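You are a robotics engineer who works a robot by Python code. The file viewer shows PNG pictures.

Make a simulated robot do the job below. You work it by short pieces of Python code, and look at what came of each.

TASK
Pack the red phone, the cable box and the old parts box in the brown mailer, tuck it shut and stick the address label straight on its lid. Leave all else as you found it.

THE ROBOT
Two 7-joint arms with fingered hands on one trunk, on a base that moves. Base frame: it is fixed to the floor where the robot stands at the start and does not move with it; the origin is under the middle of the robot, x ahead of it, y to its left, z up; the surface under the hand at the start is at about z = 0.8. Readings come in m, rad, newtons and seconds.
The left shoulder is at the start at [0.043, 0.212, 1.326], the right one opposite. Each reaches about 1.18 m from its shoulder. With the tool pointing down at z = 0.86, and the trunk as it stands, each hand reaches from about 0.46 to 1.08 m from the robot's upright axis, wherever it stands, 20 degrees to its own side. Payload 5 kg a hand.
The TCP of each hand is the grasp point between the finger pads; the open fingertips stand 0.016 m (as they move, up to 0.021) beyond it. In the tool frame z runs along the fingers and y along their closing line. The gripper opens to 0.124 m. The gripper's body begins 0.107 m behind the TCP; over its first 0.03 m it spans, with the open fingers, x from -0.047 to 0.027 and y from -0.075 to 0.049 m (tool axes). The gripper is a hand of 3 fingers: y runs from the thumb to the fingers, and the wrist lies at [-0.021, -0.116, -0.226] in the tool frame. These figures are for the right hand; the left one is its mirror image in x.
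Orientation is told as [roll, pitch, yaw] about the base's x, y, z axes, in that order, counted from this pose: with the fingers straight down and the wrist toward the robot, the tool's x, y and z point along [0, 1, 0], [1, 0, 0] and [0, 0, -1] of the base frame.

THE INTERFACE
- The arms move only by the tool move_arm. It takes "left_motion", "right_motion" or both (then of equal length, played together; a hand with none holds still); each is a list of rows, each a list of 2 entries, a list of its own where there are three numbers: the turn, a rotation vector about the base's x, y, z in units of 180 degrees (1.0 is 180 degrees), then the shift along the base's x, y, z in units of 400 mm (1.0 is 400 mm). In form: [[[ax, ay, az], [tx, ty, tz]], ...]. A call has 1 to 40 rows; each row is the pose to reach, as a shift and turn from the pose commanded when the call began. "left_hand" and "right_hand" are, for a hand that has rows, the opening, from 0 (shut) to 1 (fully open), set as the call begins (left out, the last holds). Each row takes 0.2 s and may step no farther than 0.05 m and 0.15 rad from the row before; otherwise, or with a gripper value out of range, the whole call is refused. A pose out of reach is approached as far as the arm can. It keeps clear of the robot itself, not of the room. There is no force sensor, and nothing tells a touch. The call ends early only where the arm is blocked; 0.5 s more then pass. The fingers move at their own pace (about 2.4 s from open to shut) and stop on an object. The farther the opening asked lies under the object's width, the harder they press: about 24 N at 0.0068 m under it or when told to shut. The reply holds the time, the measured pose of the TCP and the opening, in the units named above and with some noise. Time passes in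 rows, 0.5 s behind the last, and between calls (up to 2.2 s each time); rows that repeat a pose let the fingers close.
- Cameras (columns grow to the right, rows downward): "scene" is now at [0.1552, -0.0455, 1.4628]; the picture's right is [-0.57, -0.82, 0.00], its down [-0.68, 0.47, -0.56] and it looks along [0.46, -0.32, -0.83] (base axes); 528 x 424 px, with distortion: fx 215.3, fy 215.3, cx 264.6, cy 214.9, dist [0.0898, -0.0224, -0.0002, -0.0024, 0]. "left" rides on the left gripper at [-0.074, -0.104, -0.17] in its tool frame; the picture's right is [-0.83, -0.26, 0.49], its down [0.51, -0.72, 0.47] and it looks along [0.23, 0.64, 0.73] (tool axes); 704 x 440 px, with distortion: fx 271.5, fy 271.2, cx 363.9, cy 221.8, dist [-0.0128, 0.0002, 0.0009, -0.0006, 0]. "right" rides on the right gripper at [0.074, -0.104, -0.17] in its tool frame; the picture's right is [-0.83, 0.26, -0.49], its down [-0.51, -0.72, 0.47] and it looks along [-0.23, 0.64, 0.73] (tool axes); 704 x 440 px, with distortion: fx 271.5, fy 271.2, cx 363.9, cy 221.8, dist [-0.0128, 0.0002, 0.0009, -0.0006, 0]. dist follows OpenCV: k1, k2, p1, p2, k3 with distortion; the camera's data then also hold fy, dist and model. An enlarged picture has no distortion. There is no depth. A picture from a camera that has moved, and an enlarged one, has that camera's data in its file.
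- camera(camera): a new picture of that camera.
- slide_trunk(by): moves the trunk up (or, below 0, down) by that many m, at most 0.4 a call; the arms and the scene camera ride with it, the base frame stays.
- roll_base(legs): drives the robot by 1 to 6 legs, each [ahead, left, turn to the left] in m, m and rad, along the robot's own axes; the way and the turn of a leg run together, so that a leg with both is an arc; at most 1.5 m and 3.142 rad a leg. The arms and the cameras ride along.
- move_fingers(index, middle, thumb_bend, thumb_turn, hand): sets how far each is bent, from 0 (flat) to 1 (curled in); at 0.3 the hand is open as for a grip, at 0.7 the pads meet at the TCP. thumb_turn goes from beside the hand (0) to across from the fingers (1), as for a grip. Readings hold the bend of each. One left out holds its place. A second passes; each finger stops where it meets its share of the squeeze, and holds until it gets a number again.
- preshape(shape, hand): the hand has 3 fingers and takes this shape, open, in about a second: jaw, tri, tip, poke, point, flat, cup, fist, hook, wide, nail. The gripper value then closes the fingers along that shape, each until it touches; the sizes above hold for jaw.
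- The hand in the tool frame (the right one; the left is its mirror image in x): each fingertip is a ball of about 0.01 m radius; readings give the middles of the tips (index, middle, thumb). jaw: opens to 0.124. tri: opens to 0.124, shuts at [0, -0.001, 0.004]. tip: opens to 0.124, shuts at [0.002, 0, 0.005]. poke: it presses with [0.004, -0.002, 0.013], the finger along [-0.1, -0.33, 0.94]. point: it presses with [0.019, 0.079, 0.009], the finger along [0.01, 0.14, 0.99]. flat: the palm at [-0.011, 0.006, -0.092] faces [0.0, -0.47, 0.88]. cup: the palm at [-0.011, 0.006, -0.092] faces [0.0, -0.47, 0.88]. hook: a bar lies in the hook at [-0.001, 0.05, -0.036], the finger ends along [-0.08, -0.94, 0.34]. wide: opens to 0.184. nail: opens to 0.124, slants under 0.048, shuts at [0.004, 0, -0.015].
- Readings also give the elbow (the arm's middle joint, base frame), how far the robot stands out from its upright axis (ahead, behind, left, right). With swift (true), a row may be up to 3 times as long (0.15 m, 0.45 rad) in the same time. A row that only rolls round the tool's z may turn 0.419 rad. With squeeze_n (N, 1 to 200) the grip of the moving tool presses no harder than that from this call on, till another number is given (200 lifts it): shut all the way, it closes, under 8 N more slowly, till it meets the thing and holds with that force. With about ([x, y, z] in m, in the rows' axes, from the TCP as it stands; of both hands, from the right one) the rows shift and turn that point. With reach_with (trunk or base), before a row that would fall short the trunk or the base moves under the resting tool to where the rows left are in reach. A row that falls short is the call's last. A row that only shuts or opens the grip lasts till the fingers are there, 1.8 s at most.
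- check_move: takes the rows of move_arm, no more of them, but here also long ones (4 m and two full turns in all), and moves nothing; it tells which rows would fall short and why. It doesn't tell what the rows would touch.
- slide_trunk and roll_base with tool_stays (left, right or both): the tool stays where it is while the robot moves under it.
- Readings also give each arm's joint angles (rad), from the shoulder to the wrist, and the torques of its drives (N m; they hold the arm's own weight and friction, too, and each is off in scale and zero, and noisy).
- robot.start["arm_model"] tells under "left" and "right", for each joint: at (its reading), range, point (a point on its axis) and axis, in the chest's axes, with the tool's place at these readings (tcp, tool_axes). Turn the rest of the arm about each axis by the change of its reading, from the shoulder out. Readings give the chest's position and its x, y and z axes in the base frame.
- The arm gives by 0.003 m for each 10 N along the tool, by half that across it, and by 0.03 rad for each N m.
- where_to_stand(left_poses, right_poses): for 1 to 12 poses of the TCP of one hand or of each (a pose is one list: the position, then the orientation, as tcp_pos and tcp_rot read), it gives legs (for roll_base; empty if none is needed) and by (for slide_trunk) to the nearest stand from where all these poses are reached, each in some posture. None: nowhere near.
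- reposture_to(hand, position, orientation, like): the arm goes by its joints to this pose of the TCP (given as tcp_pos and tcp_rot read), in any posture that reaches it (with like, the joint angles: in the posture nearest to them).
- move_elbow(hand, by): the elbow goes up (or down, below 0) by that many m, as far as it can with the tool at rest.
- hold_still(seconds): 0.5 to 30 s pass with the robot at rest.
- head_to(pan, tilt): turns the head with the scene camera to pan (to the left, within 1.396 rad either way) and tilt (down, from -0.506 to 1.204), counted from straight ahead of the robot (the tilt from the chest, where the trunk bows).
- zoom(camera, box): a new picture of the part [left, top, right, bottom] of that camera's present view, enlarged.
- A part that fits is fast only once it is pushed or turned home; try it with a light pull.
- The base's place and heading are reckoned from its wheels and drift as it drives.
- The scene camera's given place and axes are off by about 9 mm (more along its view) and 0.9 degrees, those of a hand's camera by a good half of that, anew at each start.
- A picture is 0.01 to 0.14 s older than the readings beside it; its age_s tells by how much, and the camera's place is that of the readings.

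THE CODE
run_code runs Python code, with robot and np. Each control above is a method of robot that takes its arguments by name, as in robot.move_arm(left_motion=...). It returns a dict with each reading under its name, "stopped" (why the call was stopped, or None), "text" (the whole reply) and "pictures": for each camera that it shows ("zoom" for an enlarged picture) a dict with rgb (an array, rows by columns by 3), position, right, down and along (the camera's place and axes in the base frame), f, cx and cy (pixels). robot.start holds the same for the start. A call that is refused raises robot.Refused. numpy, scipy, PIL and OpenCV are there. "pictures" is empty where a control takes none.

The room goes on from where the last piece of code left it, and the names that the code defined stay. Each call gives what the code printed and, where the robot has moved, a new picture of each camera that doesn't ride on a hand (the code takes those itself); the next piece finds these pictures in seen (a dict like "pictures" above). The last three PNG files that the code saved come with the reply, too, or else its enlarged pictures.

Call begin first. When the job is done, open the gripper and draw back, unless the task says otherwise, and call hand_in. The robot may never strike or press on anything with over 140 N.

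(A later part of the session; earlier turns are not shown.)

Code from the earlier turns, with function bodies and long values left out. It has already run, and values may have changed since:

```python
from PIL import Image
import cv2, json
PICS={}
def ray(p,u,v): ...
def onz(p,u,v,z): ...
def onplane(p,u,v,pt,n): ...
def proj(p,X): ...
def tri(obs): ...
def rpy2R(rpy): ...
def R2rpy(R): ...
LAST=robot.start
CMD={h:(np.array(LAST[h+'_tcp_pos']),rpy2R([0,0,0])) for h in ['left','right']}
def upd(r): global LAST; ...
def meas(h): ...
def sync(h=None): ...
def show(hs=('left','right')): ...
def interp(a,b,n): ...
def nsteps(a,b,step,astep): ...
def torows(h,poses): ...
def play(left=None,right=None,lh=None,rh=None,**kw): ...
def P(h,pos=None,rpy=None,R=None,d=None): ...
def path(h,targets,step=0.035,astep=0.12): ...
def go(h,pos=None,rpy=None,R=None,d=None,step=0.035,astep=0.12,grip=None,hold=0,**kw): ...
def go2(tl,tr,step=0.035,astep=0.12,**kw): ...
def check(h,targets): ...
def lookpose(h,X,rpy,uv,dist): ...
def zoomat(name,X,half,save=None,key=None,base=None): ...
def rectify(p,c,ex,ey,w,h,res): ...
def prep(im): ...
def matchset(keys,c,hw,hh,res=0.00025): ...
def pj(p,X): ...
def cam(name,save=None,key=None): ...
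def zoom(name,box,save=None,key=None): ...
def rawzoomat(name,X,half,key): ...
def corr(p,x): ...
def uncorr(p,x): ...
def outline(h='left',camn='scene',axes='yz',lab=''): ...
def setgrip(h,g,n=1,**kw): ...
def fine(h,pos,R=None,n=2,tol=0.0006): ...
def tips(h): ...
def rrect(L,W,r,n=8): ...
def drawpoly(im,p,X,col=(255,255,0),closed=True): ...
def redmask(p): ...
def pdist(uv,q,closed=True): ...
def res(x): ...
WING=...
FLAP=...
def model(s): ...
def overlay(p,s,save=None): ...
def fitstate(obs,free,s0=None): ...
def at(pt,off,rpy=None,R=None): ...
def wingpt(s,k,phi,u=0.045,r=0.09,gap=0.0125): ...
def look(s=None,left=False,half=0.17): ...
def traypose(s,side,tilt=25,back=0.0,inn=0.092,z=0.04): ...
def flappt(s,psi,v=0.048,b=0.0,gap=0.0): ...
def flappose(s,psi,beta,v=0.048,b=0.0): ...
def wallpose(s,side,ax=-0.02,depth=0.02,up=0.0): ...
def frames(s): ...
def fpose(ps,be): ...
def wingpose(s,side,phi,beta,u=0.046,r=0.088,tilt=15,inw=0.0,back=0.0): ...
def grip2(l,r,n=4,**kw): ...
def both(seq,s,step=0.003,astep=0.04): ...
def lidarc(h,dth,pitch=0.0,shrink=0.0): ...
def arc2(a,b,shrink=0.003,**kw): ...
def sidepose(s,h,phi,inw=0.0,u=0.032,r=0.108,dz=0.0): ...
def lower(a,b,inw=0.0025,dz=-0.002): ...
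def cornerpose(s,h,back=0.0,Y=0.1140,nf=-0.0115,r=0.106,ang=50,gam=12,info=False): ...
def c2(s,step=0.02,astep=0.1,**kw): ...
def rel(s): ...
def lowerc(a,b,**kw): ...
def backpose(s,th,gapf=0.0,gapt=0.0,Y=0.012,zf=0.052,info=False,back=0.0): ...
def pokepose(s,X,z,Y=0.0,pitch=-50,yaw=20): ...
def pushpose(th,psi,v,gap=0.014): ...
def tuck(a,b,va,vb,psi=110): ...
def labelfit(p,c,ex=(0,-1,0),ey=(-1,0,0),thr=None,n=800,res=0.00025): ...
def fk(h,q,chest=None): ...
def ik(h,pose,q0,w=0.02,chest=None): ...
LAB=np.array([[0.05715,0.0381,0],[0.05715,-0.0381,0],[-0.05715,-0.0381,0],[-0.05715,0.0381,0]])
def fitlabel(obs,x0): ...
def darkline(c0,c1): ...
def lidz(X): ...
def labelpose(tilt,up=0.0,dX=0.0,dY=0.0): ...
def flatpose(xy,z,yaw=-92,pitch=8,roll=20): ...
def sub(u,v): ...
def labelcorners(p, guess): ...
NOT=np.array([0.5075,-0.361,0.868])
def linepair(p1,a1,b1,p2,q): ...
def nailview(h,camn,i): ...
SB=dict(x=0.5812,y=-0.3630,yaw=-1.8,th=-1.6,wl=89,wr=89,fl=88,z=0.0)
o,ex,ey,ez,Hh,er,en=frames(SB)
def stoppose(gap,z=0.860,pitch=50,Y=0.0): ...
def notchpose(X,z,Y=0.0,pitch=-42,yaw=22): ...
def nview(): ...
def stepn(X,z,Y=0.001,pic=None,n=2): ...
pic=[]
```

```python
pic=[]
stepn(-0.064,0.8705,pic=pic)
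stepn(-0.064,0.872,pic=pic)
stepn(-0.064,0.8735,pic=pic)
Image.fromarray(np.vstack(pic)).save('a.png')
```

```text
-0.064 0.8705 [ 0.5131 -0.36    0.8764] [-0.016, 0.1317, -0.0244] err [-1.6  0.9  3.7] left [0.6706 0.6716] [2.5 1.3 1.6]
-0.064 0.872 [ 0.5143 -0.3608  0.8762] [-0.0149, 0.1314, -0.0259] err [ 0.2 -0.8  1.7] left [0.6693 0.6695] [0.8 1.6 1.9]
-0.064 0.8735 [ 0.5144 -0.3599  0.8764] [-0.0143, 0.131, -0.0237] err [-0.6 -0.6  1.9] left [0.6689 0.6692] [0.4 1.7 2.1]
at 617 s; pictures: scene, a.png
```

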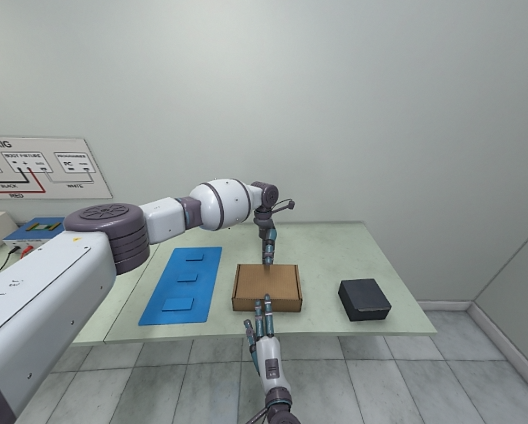

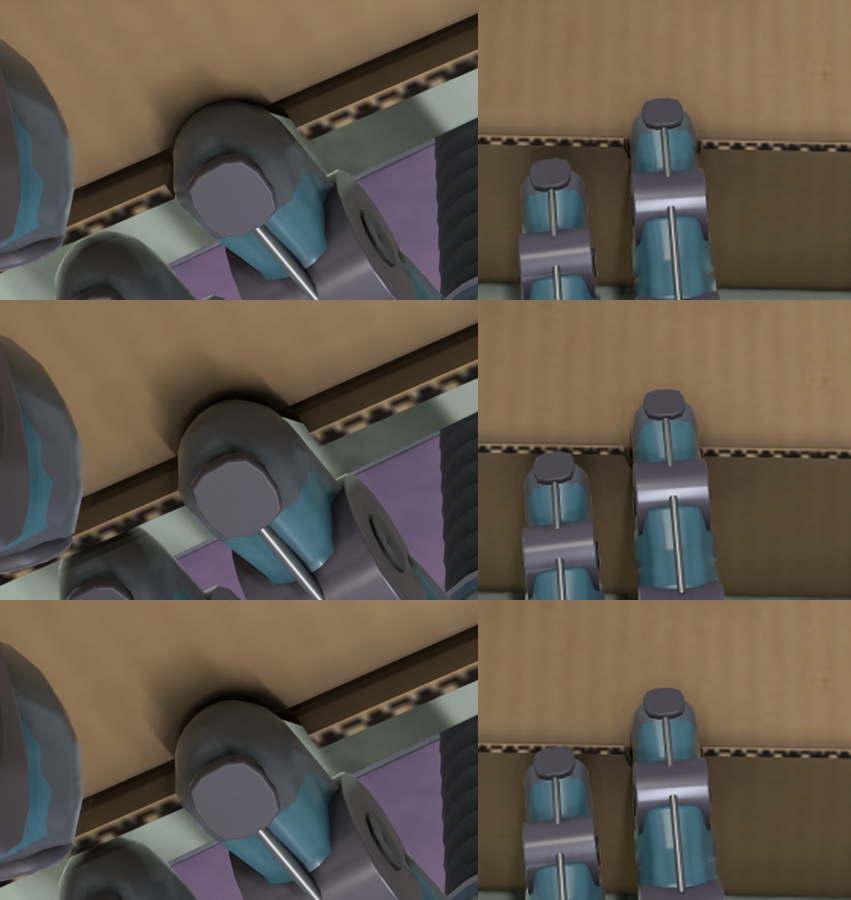

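```python
play(right=[notchpose(-0.064,0.878,Y=0.001,pitch=-46,yaw=4),notchpose(-0.064,0.884,Y=0.001,pitch=-46,yaw=4),notchpose(-0.09,0.895,Y=0.001,pitch=-46,yaw=4),notchpose(-0.12,0.91,Y=0.001,pitch=-46,yaw=4),notchpose(-0.15,0.93,Y=0.001,pitch=-46,yaw=4)])
show()
a=zoomat('left',NOT,0.035,save='a.png',key='Ln'); b=zoomat('scene',[0.585,-0.363,0.87],0.13,save='b.png',key='Sb')
print(LAST.keys())
```

```text
left pos [ 0.6339 -0.369   0.9109] rpy [-0.2 50.  -2. ] err mm [-0.1 -0.3  1.7] deg [-0.1 -0.  -0. ] w 0.0993 bend [0.38, 0.38, 0.38, 0.98]
right pos [ 0.3527 -0.347   0.8172] rpy [  0.1 -46.2   4. ] err mm [-3.7  0.5 -1.7] deg [ 0.1 -0.2  0.1] w 0.0 bend [0.0, 0.0, 0.7, 0.0]
dict_keys(['stopped', 'text', 'time_s', 'left_tcp_pos', 'left_tcp_rot', 'left_gripper_width', 'left_shape', 'left_bend', 'left_fingertips', 'left_joint angles', 'left_joint torques', 'left_elbow', 'right_tcp_pos', 'right_tcp_rot', 'right_gripper_width', 'right_shape', 'right_bend', 'right_fingertips', 'right_joint angles', 'right_joint torques', 'right_elbow', "right joints allow a turn about the tool's z of", 'trunk travel left (down, up)', 'robot x, y, heading', 'stands out', 'chest position', 'chest axes', 'head pan, tilt', 'pictures'])
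at 619 s; pictures: scene, a.png, b.png
```

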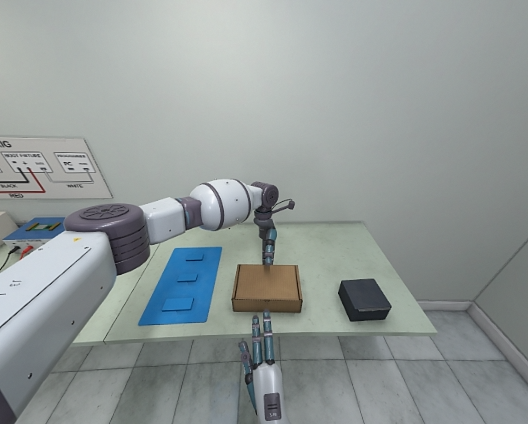

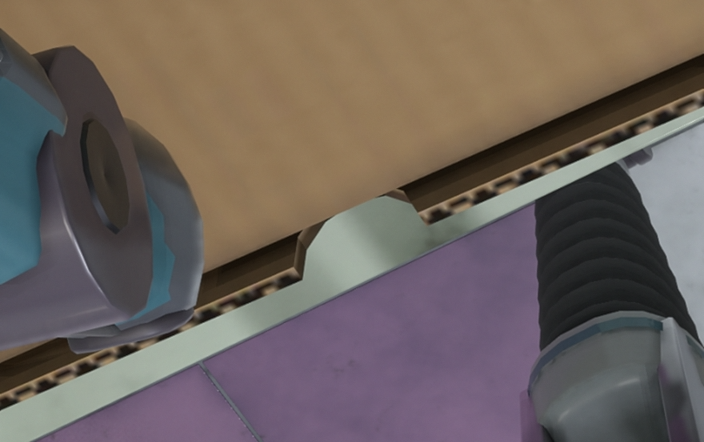

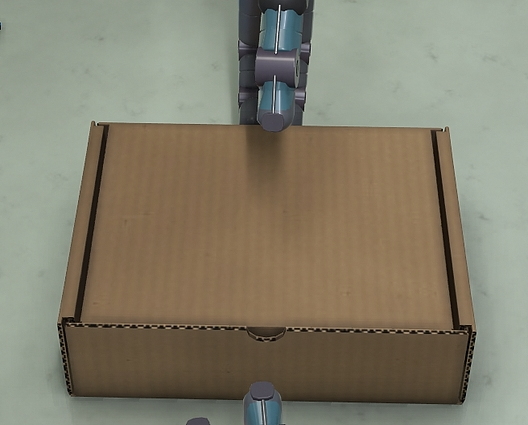

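```python
p=PICS['Sb']
pts={'fbl':(70,396,0.8),'fbr':(463,403,0.8),'ftl':(59,319,0.872),'ftr':(476,328,0.872),'btl':(92,122,0.872),'btr':(449,128,0.872),'notchL':(247,328,0.872),'notchR':(286,329,0.872),'notchB':(266,341,0.862)}
for k,(u,v,z) in pts.items(): print(k,np.round(onz(p,u,v,z),4))
p=PICS['Ln']
for k,(u,v,z) in {'nL':(303,278,0.872),'nR':(428,222,0.872)}.items(): print(k,np.round(onz(p,u,v,z),4))
print(LAST['right_joint angles'],LAST['right_elbow'],LAST['left_elbow'])
```

```text
fbl [ 0.5134 -0.2441  0.8   ]
fbr [ 0.5069 -0.4771  0.8   ]
ftl [ 0.516  -0.2435  0.872 ]
ftr [ 0.5081 -0.4779  0.872 ]
btl [ 0.6629 -0.2483  0.872 ]
btr [ 0.6554 -0.4826  0.872 ]
notchL [ 0.5093 -0.3496  0.872 ]
notchR [ 0.5084 -0.3714  0.872 ]
notchB [ 0.5077 -0.3603  0.862 ]
nL [ 0.5058 -0.3498  0.872 ]
nR [ 0.5054 -0.3721  0.872 ]
[-0.14, 0.257, -0.627, 2.166, 1.822, 0.618, -1.883] [-0.2357, -0.6593, 0.8892] [0.4126, -0.06, 1.229]
at 619 s; pictures: none, as the robot has not moved
```

```python
SB=dict(SB,x=0.5845,y=-0.363,yaw=-1.8)
o,ex,ey,ez,Hh,er,en=frames(SB)
NOT=o+ex*(-0.075)+ez*0.068
go('right',d=[-0.04,-0.02,0.06])
upd(robot.preshape(shape='point',hand='right'))
FP=np.array(LAST['right_fingertips']); print(FP,LAST['right_bend'])
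def nailpose(X,z,Y=0.0,pitch=-17,yaw=-1.8): return at(o+ex*X+ey*Y+ez*(z-0.8),FP[0],[0,pitch,yaw])
tg=[nailpose(-0.13,0.95),nailpose(-0.10,0.88),nailpose(-0.08,0.87)]
check('right',tg); print(tg[0][0],tg[-1][0]); show()
```

```text
[[ 0.0192  0.083  -0.0019]
 [-0.0137 -0.0096 -0.0634]
 [ 0.0223  0.0401 -0.0328]] [0.24, 0.97, 0.99, 0.63]
every row is in reach
right fingertips at the last pose, as now bent (base frame): [[0.504, -0.361, 0.87], [0.396, -0.391, 0.901], [0.454, -0.356, 0.887]]
[ 0.3752 -0.3756  0.9239] [ 0.4252 -0.3772  0.8439]
left pos [ 0.6335 -0.3689  0.9112] rpy [-0.2 50.  -2. ] err mm [-0.5 -0.2  2. ] deg [-0.1 -0.  -0. ] w 0.0986 bend [0.38, 0.38, 0.38, 0.98]
right pos [ 0.3137 -0.3681  0.8773] rpy [  0.1 -46.2   4. ] err mm [-2.7 -0.6 -1.6] deg [ 0.1 -0.2  0.1] w 0.0 bend [0.24, 0.97, 0.99, 0.63]
at 621 s; pictures: scene
```

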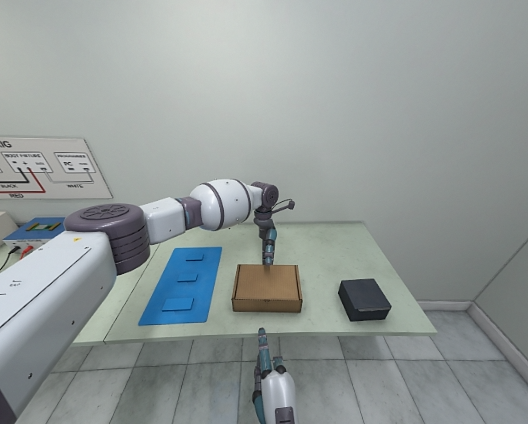

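```python
play(right=path('right',[nailpose(-0.13,0.95)],0.03,0.1)+[nailpose(-0.13,0.95)]*2,squeeze_n=60)
F=[]
for i in range(4):
    upd(robot.hold_still(seconds=0.5)); F.append(LAST['right_fingertips'])
FP=np.mean(F,0); print(FP,LAST['right_bend'])
play(right=path('right',[nailpose(-0.105,0.885)],0.02,0.1)+[nailpose(-0.105,0.885)]*2)
show(); print(tips('right'))
t=tips('right')[0]
zoomat('scene',t+[0.01,0,0],0.05,save='a.png'); zoomat('left',t+[0.01,0,0],0.05,save='b.png'); zoomat('right',t+[0.01,0,0],0.05,save='c.png')
```

```text
[[ 0.0194  0.0785 -0.0005]
 [-0.0146 -0.0093 -0.0687]
 [ 0.0231  0.0384 -0.0312]] [0.28, 1.0, 1.0, 0.87]
left pos [ 0.6336 -0.3689  0.9112] rpy [-0.2 50.  -2. ] err mm [-0.4 -0.2  2. ] deg [-0.1 -0.  -0. ] w 0.0986 bend [0.38, 0.38, 0.38, 0.98]
right pos [ 0.4041 -0.3788  0.8619] rpy [ -0.1 -17.   -1.5] err mm [ 0.  -2.1  0.3] deg [-0.1 -0.   0.3] w 0.0 bend [0.28, 1.0, 1.0, 0.87]
[[ 0.4795 -0.3614  0.8853]
 [ 0.3747 -0.3926  0.9249]
 [ 0.4323 -0.3564  0.9029]]
at 626 s; pictures: scene, a.png, b.png, c.png
```

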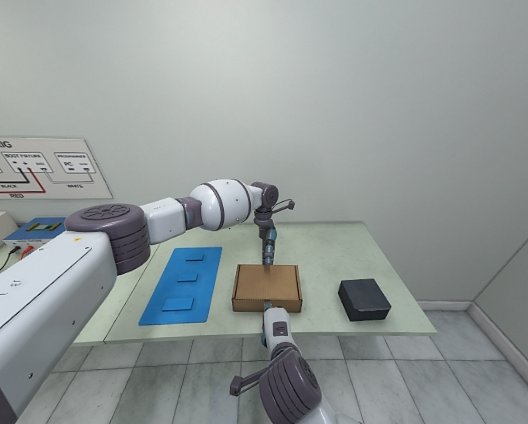

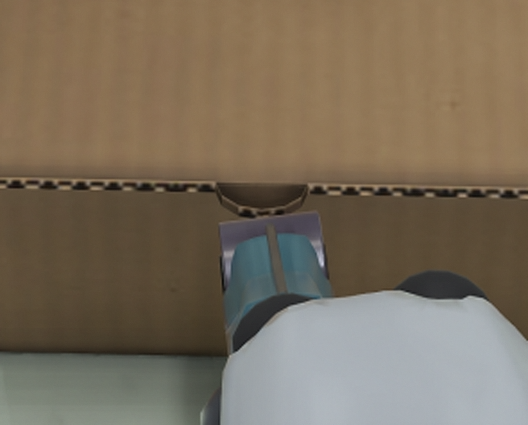

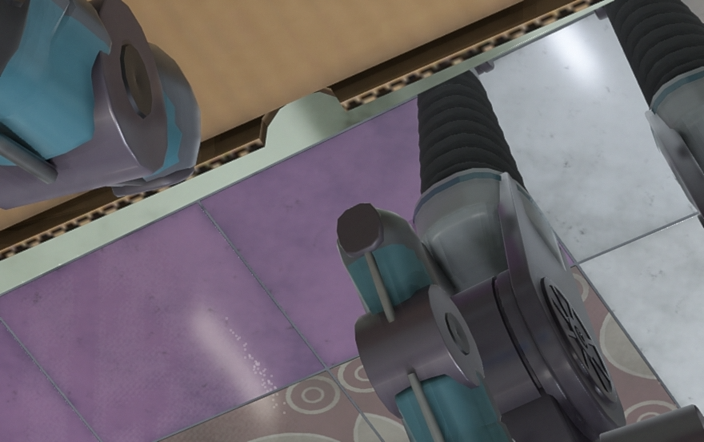

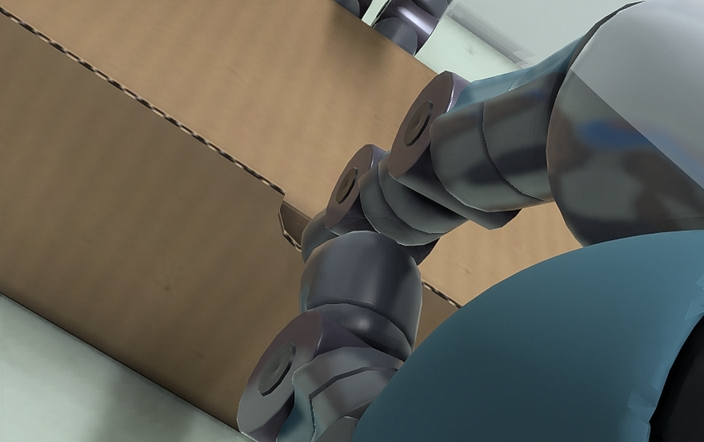

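```python
PIT=-17
def stepp(X,z,Y=0.001,pic=None,n=2,pitch=None):
    play(right=[nailpose(X,z,Y=Y,pitch=PIT if pitch is None else pitch)]*n)
    E=[];T=[];L=[];TL=[]
    for i in range(3):
        if i: upd(robot.hold_still(seconds=0.5))
        E.append((meas('right')[0]-CMD['right'][0])*1000); T.append(tips('right')[0]); L.append((meas('left')[0]-CMD['left'][0])*1000)
    t=np.mean(T,0)-o
    print(X,z,'tip',np.round([t@ex,t@ey,t[2]+0.8],4),'inhand',LAST['right_fingertips'][0],LAST['right_bend'][0],'errR',np.round(np.mean(E,0),1),'errL',np.round(np.mean(L,0),1))
    if pic is not None: pic.append(np.hstack([cv2.resize(zoomat('left',NOT+[0.002,0,0.003],0.02)['rgb'],(478,300)),cv2.resize(zoomat('right',NOT+[0.002,0,0.0],0.025)['rgb'],(478,300))]))
pic=[]
stepp(-0.092,0.872,pic=pic)
stepp(-0.085,0.8695,pic=pic)
stepp(-0.081,0.869,pic=pic)
Image.fromarray(np.vstack(pic)).save('a.png')
```

```text
-0.092 0.872 tip [-0.0907  0.0021  0.8717] inhand [0.0194, 0.0785, -0.0005] 0.28 errR [ 1.4  0.7 -0.3] errL [-0.6  0.6  1.5]
-0.085 0.8695 tip [-0.086   0.0007  0.8687] inhand [0.0194, 0.0785, -0.0005] 0.28 errR [-0.9 -0.7 -0.8] errL [-0.4  0.6  1.3]
-0.081 0.869 tip [-0.0846  0.0017  0.8679] inhand [0.0179, 0.0774, -0.0005] 0.29 errR [-2.   0.9 -1.1] errL [ 0.3 -0.1  2.7]
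at 631 s; pictures: scene, a.png
```

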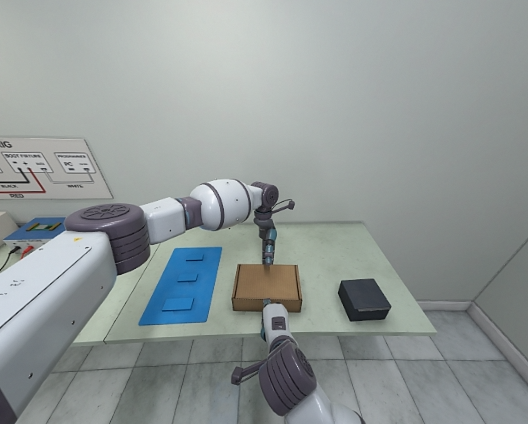

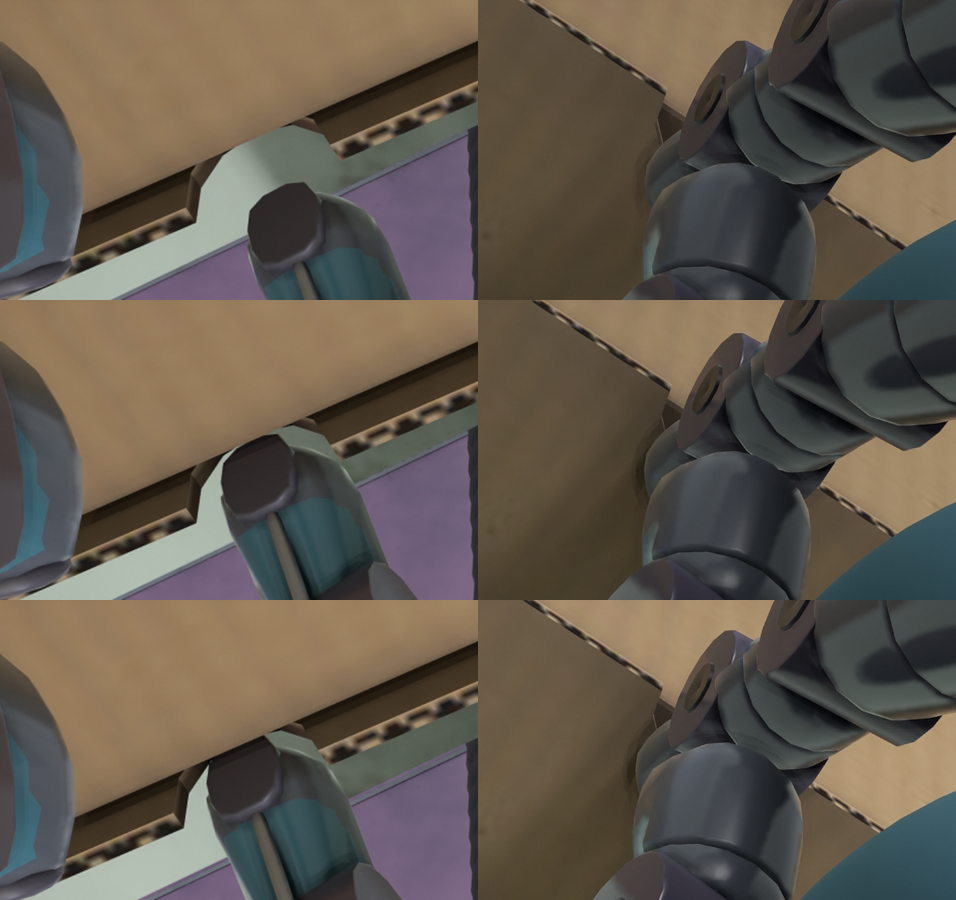

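```python
pic=[]
stepp(-0.080,0.8712,Y=-0.0005,pic=pic)
stepp(-0.077,0.8712,Y=-0.0005,pic=pic)
stepp(-0.074,0.8712,Y=-0.0005,pic=pic)
Image.fromarray(np.vstack(pic)).save('a.png')
```

```text
-0.08 0.8712 tip [-0.0814 -0.0001  0.8695] inhand [0.0195, 0.0781, -0.0018] 0.28 errR [-0.7  0.3 -1.7] errL [ 0.8 -0.6  3.1]
-0.077 0.8712 tip [-0.0811 -0.0006  0.8702] inhand [0.0188, 0.0767, 0.0001] 0.29 errR [-1.5 -0.   0.4] errL [0.8 0.2 2.6]
-0.074 0.8712 tip [-0.0783 -0.0007  0.8716] inhand [0.0179, 0.0775, 0.0004] 0.29 errR [-2.2 -0.   0.8] errL [3.  0.7 2.7]
at 637 s; pictures: scene, a.png
```

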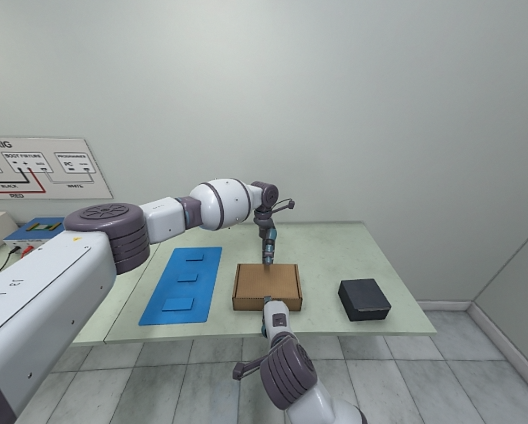

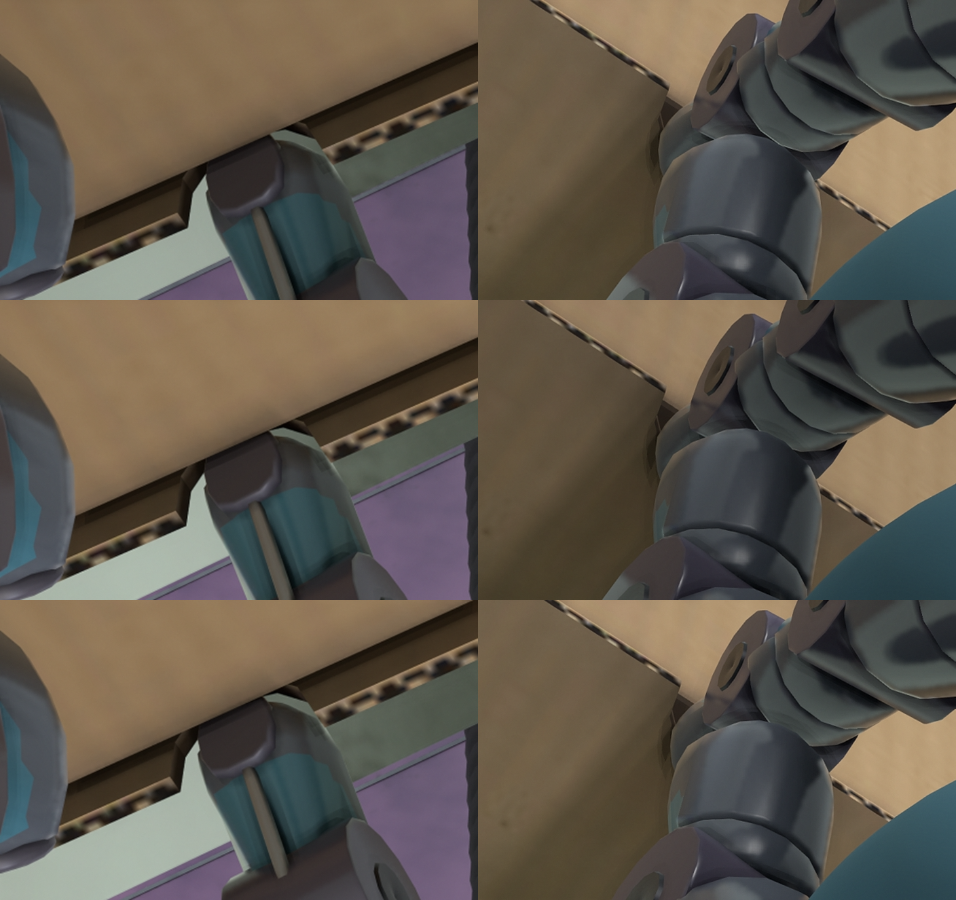

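```python
pic=[]
stepp(-0.0725,0.8727,Y=-0.0005,pic=pic)
stepp(-0.072,0.8742,Y=-0.0005,pic=pic)
stepp(-0.072,0.8757,Y=-0.0005,pic=pic)
Image.fromarray(np.vstack(pic)).save('a.png')
```

```text
-0.0725 0.8727 tip [-0.0779 -0.0001  0.8707] inhand [0.019, 0.0762, -0.0004] 0.28 errR [-3.   0.2 -1.5] errL [4.9 1.2 3.9]
-0.072 0.8742 tip [-0.0766 -0.001   0.8722] inhand [0.0178, 0.077, 0.0005] 0.28 errR [-2.9 -0.2 -1.5] errL [5.1 1.7 4.1]
-0.072 0.8757 tip [-0.0771  0.      0.8734] inhand [0.0189, 0.0767, 0.0005] 0.29 errR [-3.   0.4 -1.4] errL [4.8 1.5 4.1]
at 643 s; pictures: scene, a.png
```

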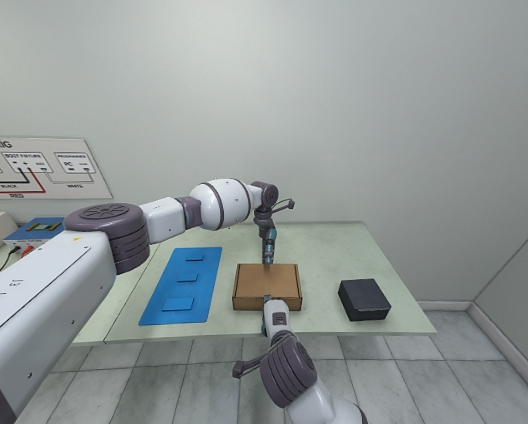

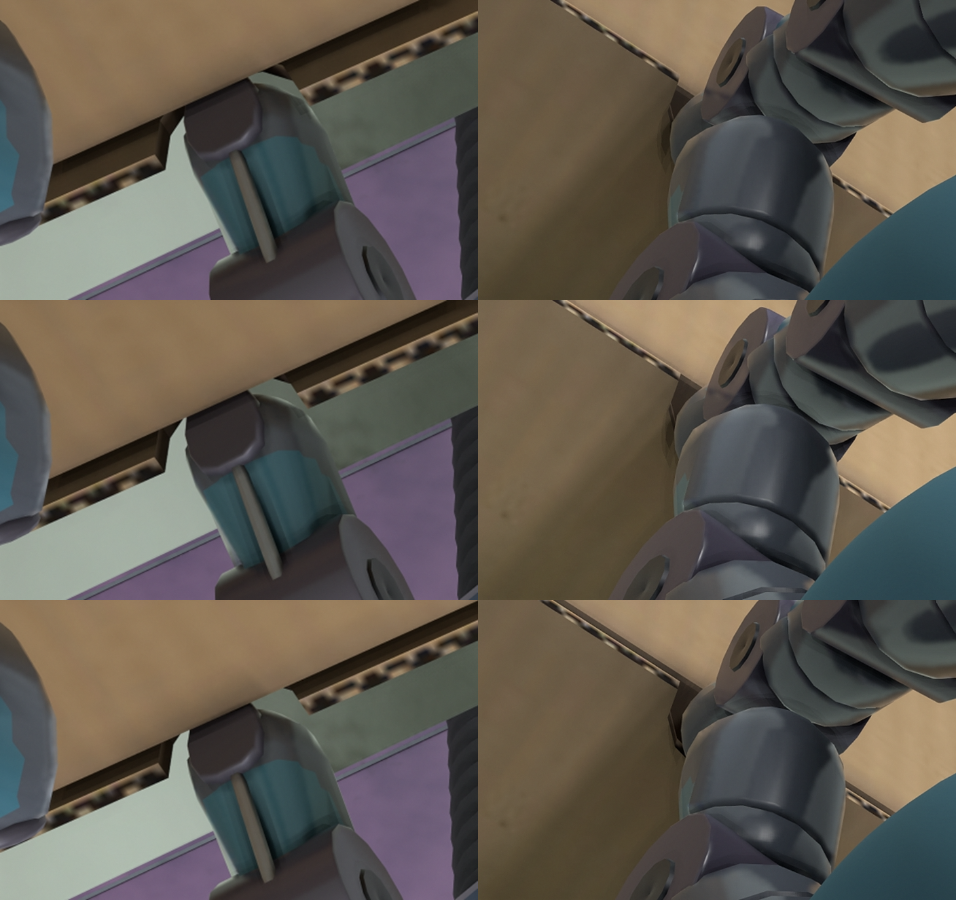

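```python
pic=[]
stepp(-0.072,0.878,Y=-0.0005)
stepp(-0.072,0.8805,Y=-0.0005,pic=pic)
stepp(-0.072,0.883,Y=-0.0005)
stepp(-0.072,0.886,Y=-0.0005,pic=pic)
Image.fromarray(np.vstack(pic)).save('a.png')
zoomat('scene',[0.585,-0.363,0.87],0.13,save='b.png'); cam('right',save='c.png')
```

```text
-0.072 0.878 tip [-0.0759 -0.0007  0.8765] inhand [0.019, 0.0783, 0.0001] 0.27 errR [-3.3 -0.3 -0.7] errL [5.3 1.6 4.5]
-0.072 0.8805 tip [-0.0753  0.0005  0.88  ] inhand [0.0192, 0.0781, 0.0004] 0.28 errR [-3.   0.9 -0.3] errL [3.6 1.1 2.5]
-0.072 0.883 tip [-0.0754 -0.0003  0.8821] inhand [0.019, 0.0771, -0.0002] 0.29 errR [-1.9  0.1 -0.5] errL [3.2 1.  2.5]
-0.072 0.886 tip [-0.0773 -0.0007  0.8858] inhand [0.019, 0.0771, -0.0002] 0.28 errR [-3.8 -0.3  0.1] errL [4.3 1.  2.7]
at 650 s; pictures: scene, a.png, b.png, c.png
```

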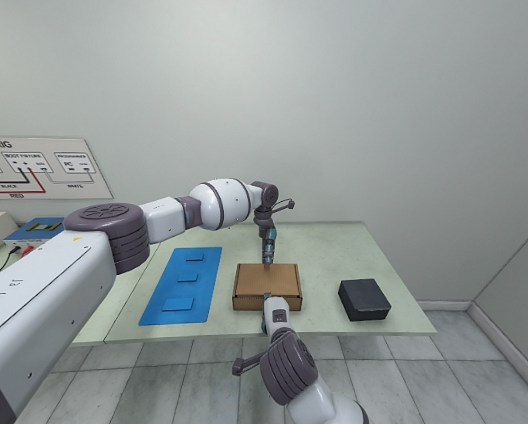

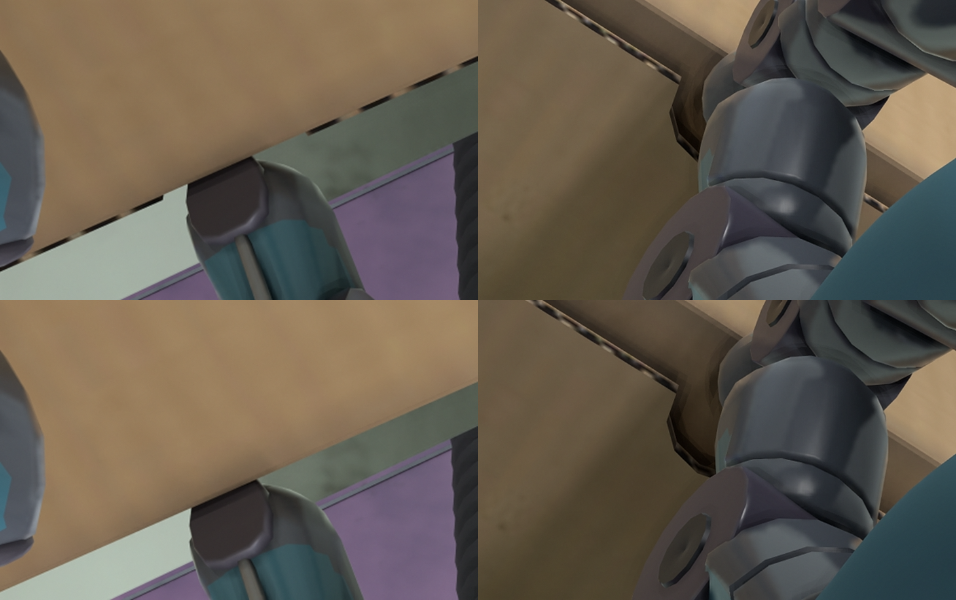

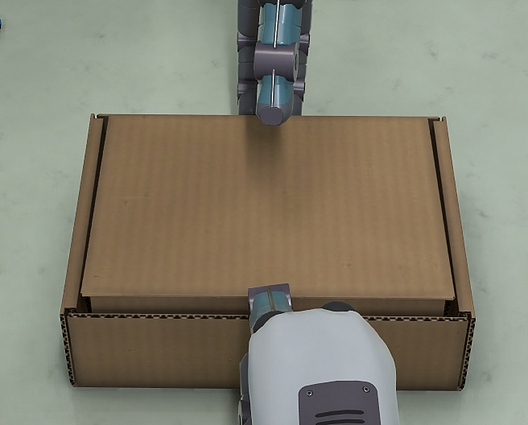

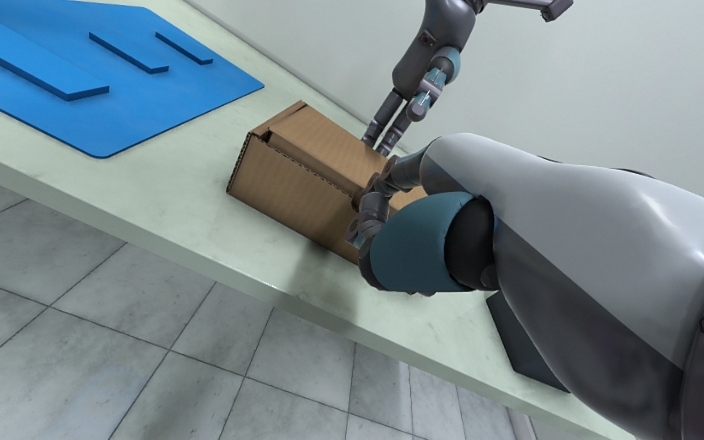

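```python
def arcXZ(th,dX=0.0): 
    t=np.radians(th); return round(-0.072+dX+0.1435*(np.cos(np.radians(5))-np.cos(t)),4), round(0.886+0.1435*(np.sin(t)-np.sin(np.radians(5))),4)
pic=[]
for th in (6.5,8,10,12,14,16.5,19):
    X,z=arcXZ(th,-0.001); stepp(X,z,Y=-0.0005)
zoomat('left',NOT+[0.005,0,0.04],0.04,save='a.png')
zoomat('scene',[0.585,-0.363,0.87],0.13,save='b.png'); zoomat('right',[0.55,-0.31,0.88],0.1,save='c.png')
```

```text
-0.0726 0.8897 tip [-0.0775 -0.0005  0.8892] inhand [0.0195, 0.0777, 0.0005] 0.28 errR [-4.4 -0.4 -0.4] errL [5.  1.1 2.5]
-0.0721 0.8935 tip [-0.0762  0.0012  0.8924] inhand [0.0196, 0.0765, -0.0001] 0.28 errR [-2.   1.1 -0.5] errL [4.6 1.  2.5]
-0.0714 0.8984 tip [-0.0756  0.0008  0.8976] inhand [0.0191, 0.0774, 0.0014] 0.27 errR [-2.6  0.8  0.2] errL [4.7 1.1 2.6]
-0.0704 0.9033 tip [-0.0733 -0.0002  0.9043] inhand [0.0186, 0.0779, 0.0004] 0.28 errR [-2.6 -0.2  0.1] errL [5.2 1.2 2.6]
-0.0693 0.9082 tip [-0.0744  0.0002  0.9083] inhand [0.0193, 0.0781, -0.0014] 0.28 errR [-3.6  0.4  0.5] errL [4.5 1.4 2.6]
-0.0676 0.9142 tip [-0.0709 -0.0005  0.9137] inhand [0.0188, 0.0767, -0.0002] 0.28 errR [-1.3  0.2 -0.4] errL [4.5 1.2 2.6]
-0.0657 0.9202 tip [-0.0693 -0.0005  0.9211] inhand [0.0193, 0.078, 0.0001] 0.28 errR [-2.9  0.   1.1] errL [5.1 1.3 2.7]
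at 663 s; pictures: scene, a.png, b.png, c.png
```

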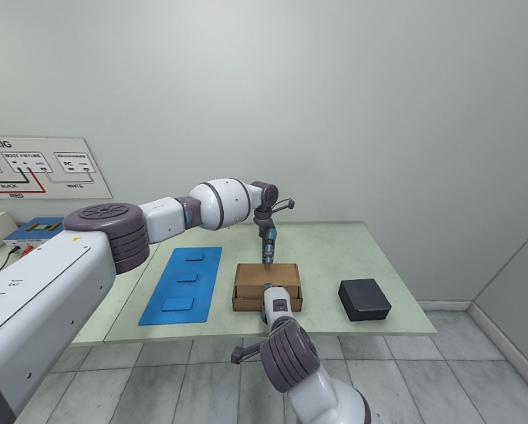

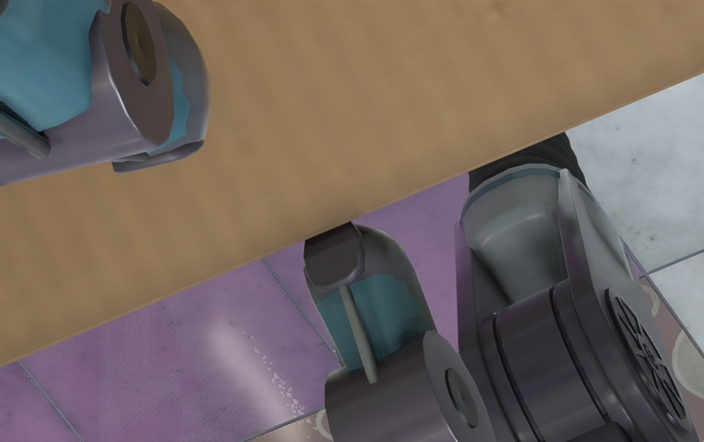

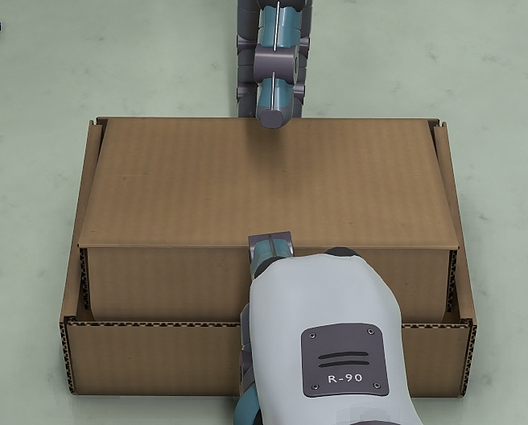

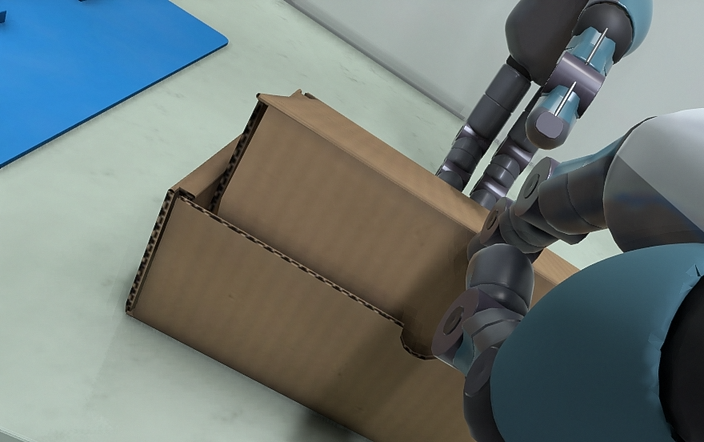

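```python
for th in (21.5,24,26,28,30,33):
    X,z=arcXZ(th,-0.001); stepp(X,z-0.0008*(th-19)/5,Y=-0.0005)
zoomat('left',NOT+[0.02,0,0.07],0.05,save='a.png')
zoomat('scene',[0.585,-0.363,0.88],0.13,save='b.png'); zoomat('right',[0.55,-0.31,0.89],0.11,save='c.png')
```

```text
-0.0636 0.9257000000000001 tip [-0.0674 -0.0012  0.9258] inhand [0.0187, 0.0776, -0.0002] 0.28 errR [-2.7 -0.4 -0.1] errL [4.8 1.2 2.5]
-0.0611 0.9310999999999999 tip [-0.0653 -0.0001  0.9328] inhand [0.0189, 0.0776, -0.0002] 0.28 errR [-3.   0.7  1.2] errL [4.9 1.3 2.5]
-0.059 0.93528 tip [-0.0632 -0.0004  0.9383] inhand [0.0189, 0.0776, -0.0002] 0.28 errR [-2.9  0.3  2.3] errL [5.1 1.  2.5]
-0.0567 0.93946 tip [-0.0596 -0.0012  0.9425] inhand [0.0182, 0.0782, -0.0005] 0.28 errR [-1.7 -0.1  1.9] errL [5.2 1.  2.5]
-0.0543 0.9434400000000001 tip [-0.0586  0.      0.9471] inhand [0.0194, 0.0788, -0.001] 0.28 errR [-2.2  0.1  2.7] errL [4.8 1.4 2.5]
-0.0504 0.94936 tip [-0.0528 -0.0006  0.9549] inhand [0.0188, 0.0775, -0.0006] 0.28 errR [-2.  -0.4  3.3] errL [5.3 1.2 2.4]
at 673 s; pictures: scene, a.png, b.png, c.png
```

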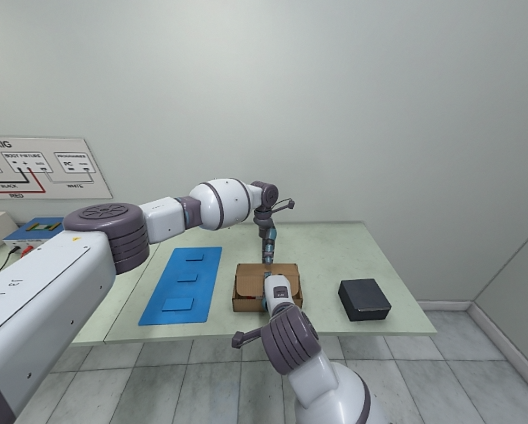

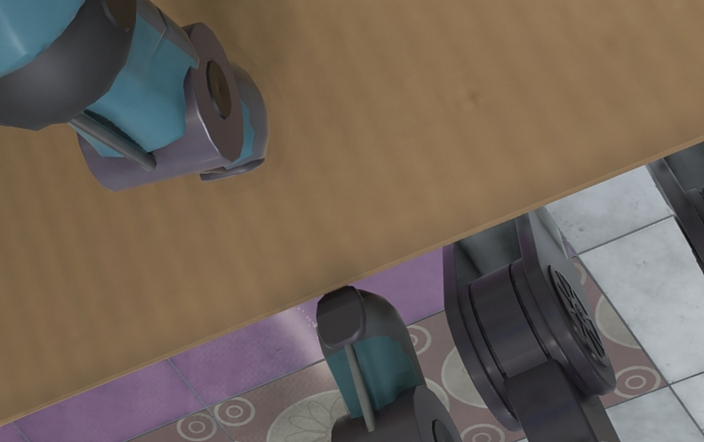

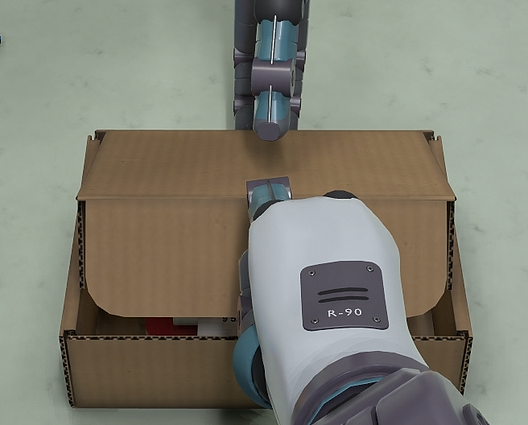

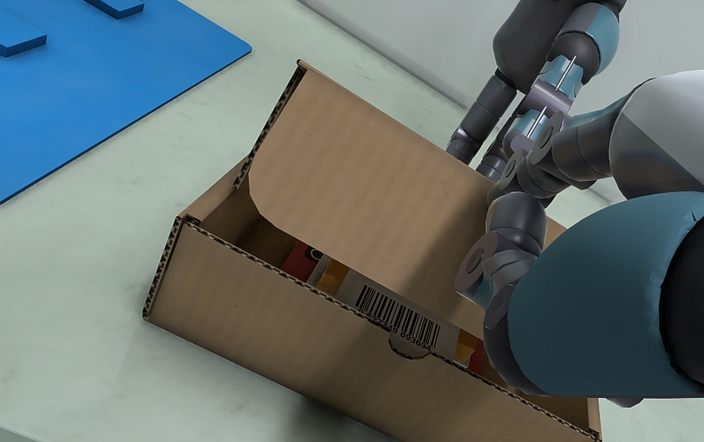

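```python
upd(robot.move_fingers(thumb_bend=0.15,hand='left')); print(tips('left'))
for th in (36,39,42,44):
    X,z=arcXZ(th,-0.001); stepp(X,z-0.003,Y=-0.0005)
zoomat('right',[0.55,-0.35,0.87],0.07,save='a.png')
t=np.radians(44); X,z=arcXZ(44,-0.001); z-=0.003
ps=[nailpose(X-d*np.cos(t),z+d*np.sin(t)*0.6,Y=-0.0005,pitch=PIT) for d in (0.002,0.004,0.006,0.008,0.010,0.013,0.017,0.022,0.03,0.045,0.06,0.08)]
play(right=ps+[ps[-1]]*2)
zoomat('scene',[0.585,-0.363,0.89],0.13,save='b.png'); zoomat('right',[0.55,-0.35,0.89],0.12,save='c.png'); show()
```

```text
[[ 0.6741 -0.3762  0.8631]
 [ 0.6751 -0.352   0.8631]
 [ 0.5857 -0.3609  0.98  ]]
-0.0461 0.9548 tip [-0.05   -0.0014  0.9606] inhand [0.0188, 0.0779, -0.0017] 0.28 errR [-2.4 -0.2  3.5] errL [5.  1.3 2.4]
-0.0416 0.9608 tip [-0.0443 -0.001   0.966 ] inhand [0.0191, 0.0795, -0.0013] 0.27 errR [-1.4 -0.4  4. ] errL [5.  1.4 2.3]
-0.0367 0.9665 tip [-0.0405  0.0001  0.9717] inhand [0.0193, 0.077, 0.0004] 0.29 errR [-1.8  0.2  4.4] errL [4.7 1.4 2.3]
-0.0333 0.9702 tip [-0.0363  0.0005  0.9771] inhand [0.0192, 0.0787, -0.001] 0.27 errR [-2.2  0.6  4.7] errL [4.6 1.5 2.4]
left pos [ 0.6351 -0.3688  0.9114] rpy [-0.2 50.  -1.8] err mm [ 1.1 -0.1  2.2] deg [-0.1 -0.   0.1] w 0.123 bend [0.42, 0.41, 0.21, 0.99]
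right pos [ 0.4178 -0.3775  0.9794] rpy [  0.1 -17.1  -1.8] err mm [-0.4  0.2 -0.7] deg [ 0.1 -0.1  0.1] w 0.1186 bend [0.28, 1.0, 1.0, 0.87]
at 685 s; pictures: scene, a.png, b.png, c.png
```

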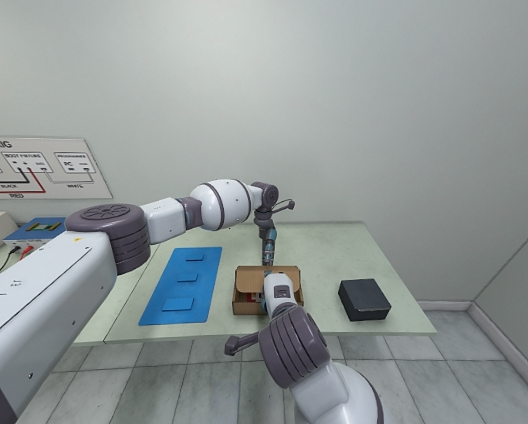

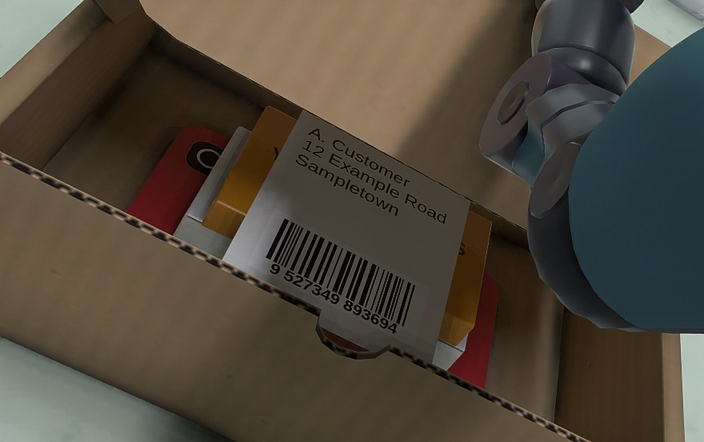

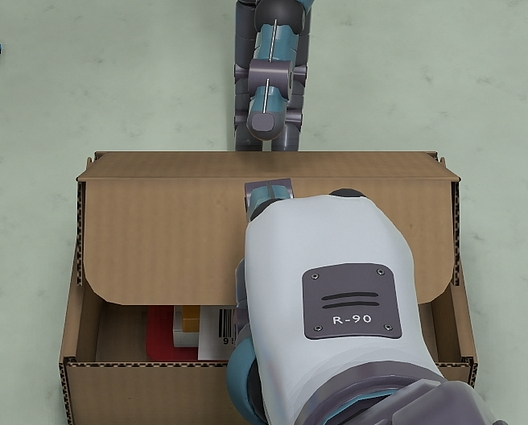

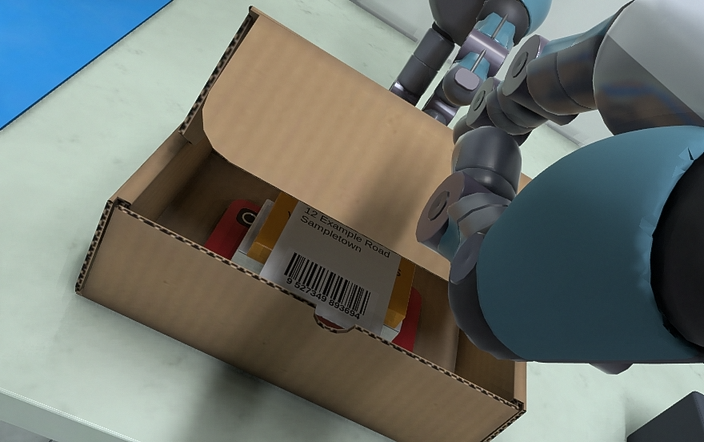

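```python
print(LAB)
go('right',d=[-0.06,-0.06,-0.01],hold=1)
S1=dict(SB,th=42,fl=100)
V=look(S1,half=0.15)
```

```text
[[ 0.0571  0.0381  0.    ]
 [ 0.0571 -0.0381  0.    ]
 [-0.0571 -0.0381  0.    ]
 [-0.0571  0.0381  0.    ]]
at 686 s; pictures: scene, a.png, b.png
```

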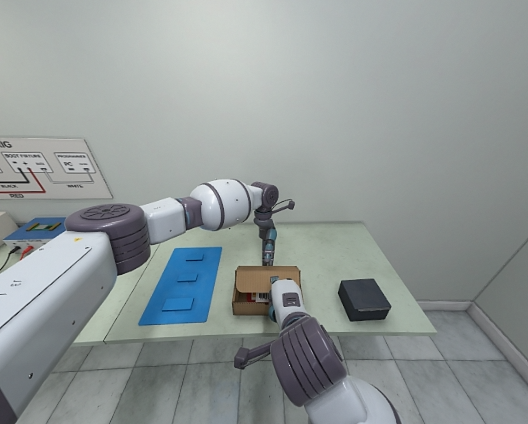

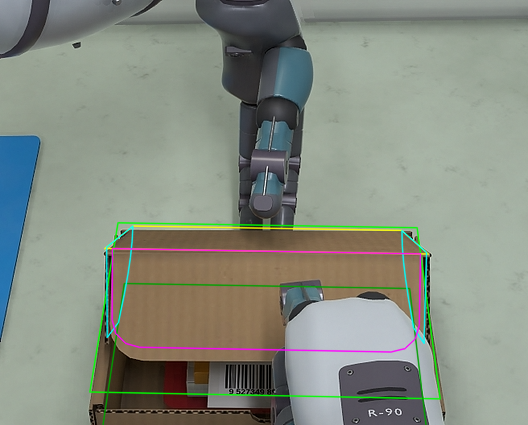

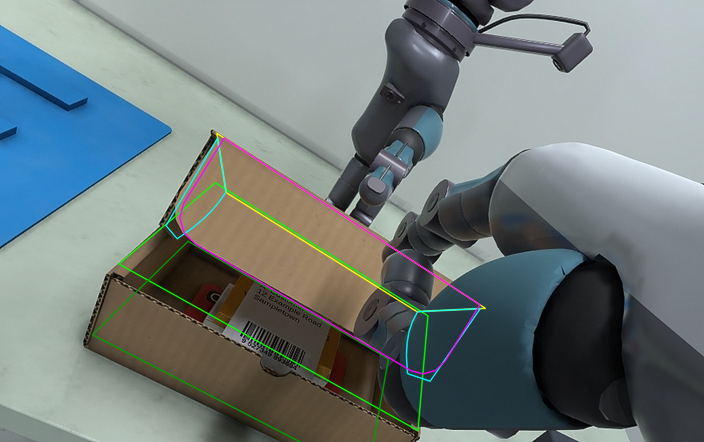

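```python
go('right',d=[-0.03,-0.12,0.0],hold=1)
PICS['S']=zoomat('scene',[0.58,-0.363,0.89],0.12,save='a.png'); PICS['R']=zoomat('right',[0.57,-0.363,0.88],0.14,save='b.png'); PICS['L']=cam('left',save='c.png'); show()
print(WING,FLAP)
```

```text
left pos [ 0.635  -0.3689  0.9114] rpy [-0.1 50.  -1.8] err mm [ 1.  -0.2  2.2] deg [-0. -0.  0.] w 0.124 bend [0.43, 0.41, 0.13, 0.99]
right pos [ 0.4006 -0.3974  0.9754] rpy [  0.1 -17.1  -1.8] err mm [ 72.4 160.3   5.3] deg [ 0.1 -0.1  0.1] w 0.1186 bend [0.28, 1.0, 1.0, 0.87]
[[0.     0.137 ]
 [0.062  0.1145]
 [0.062  0.061 ]
 [0.0465 0.0355]
 [0.034  0.019 ]
 [0.023  0.0085]
 [0.0115 0.0025]
 [0.     0.002 ]] [[ 0.1     0.    ]
 [ 0.1     0.047 ]
 [ 0.0976  0.056 ]
 [ 0.091   0.0626]
 [ 0.082   0.065 ]
 [-0.082   0.065 ]
 [-0.091   0.0626]
 [-0.0976  0.056 ]
 [-0.1     0.047 ]
 [-0.1     0.    ]]
at 686 s; pictures: scene, a.png, b.png, c.png
```

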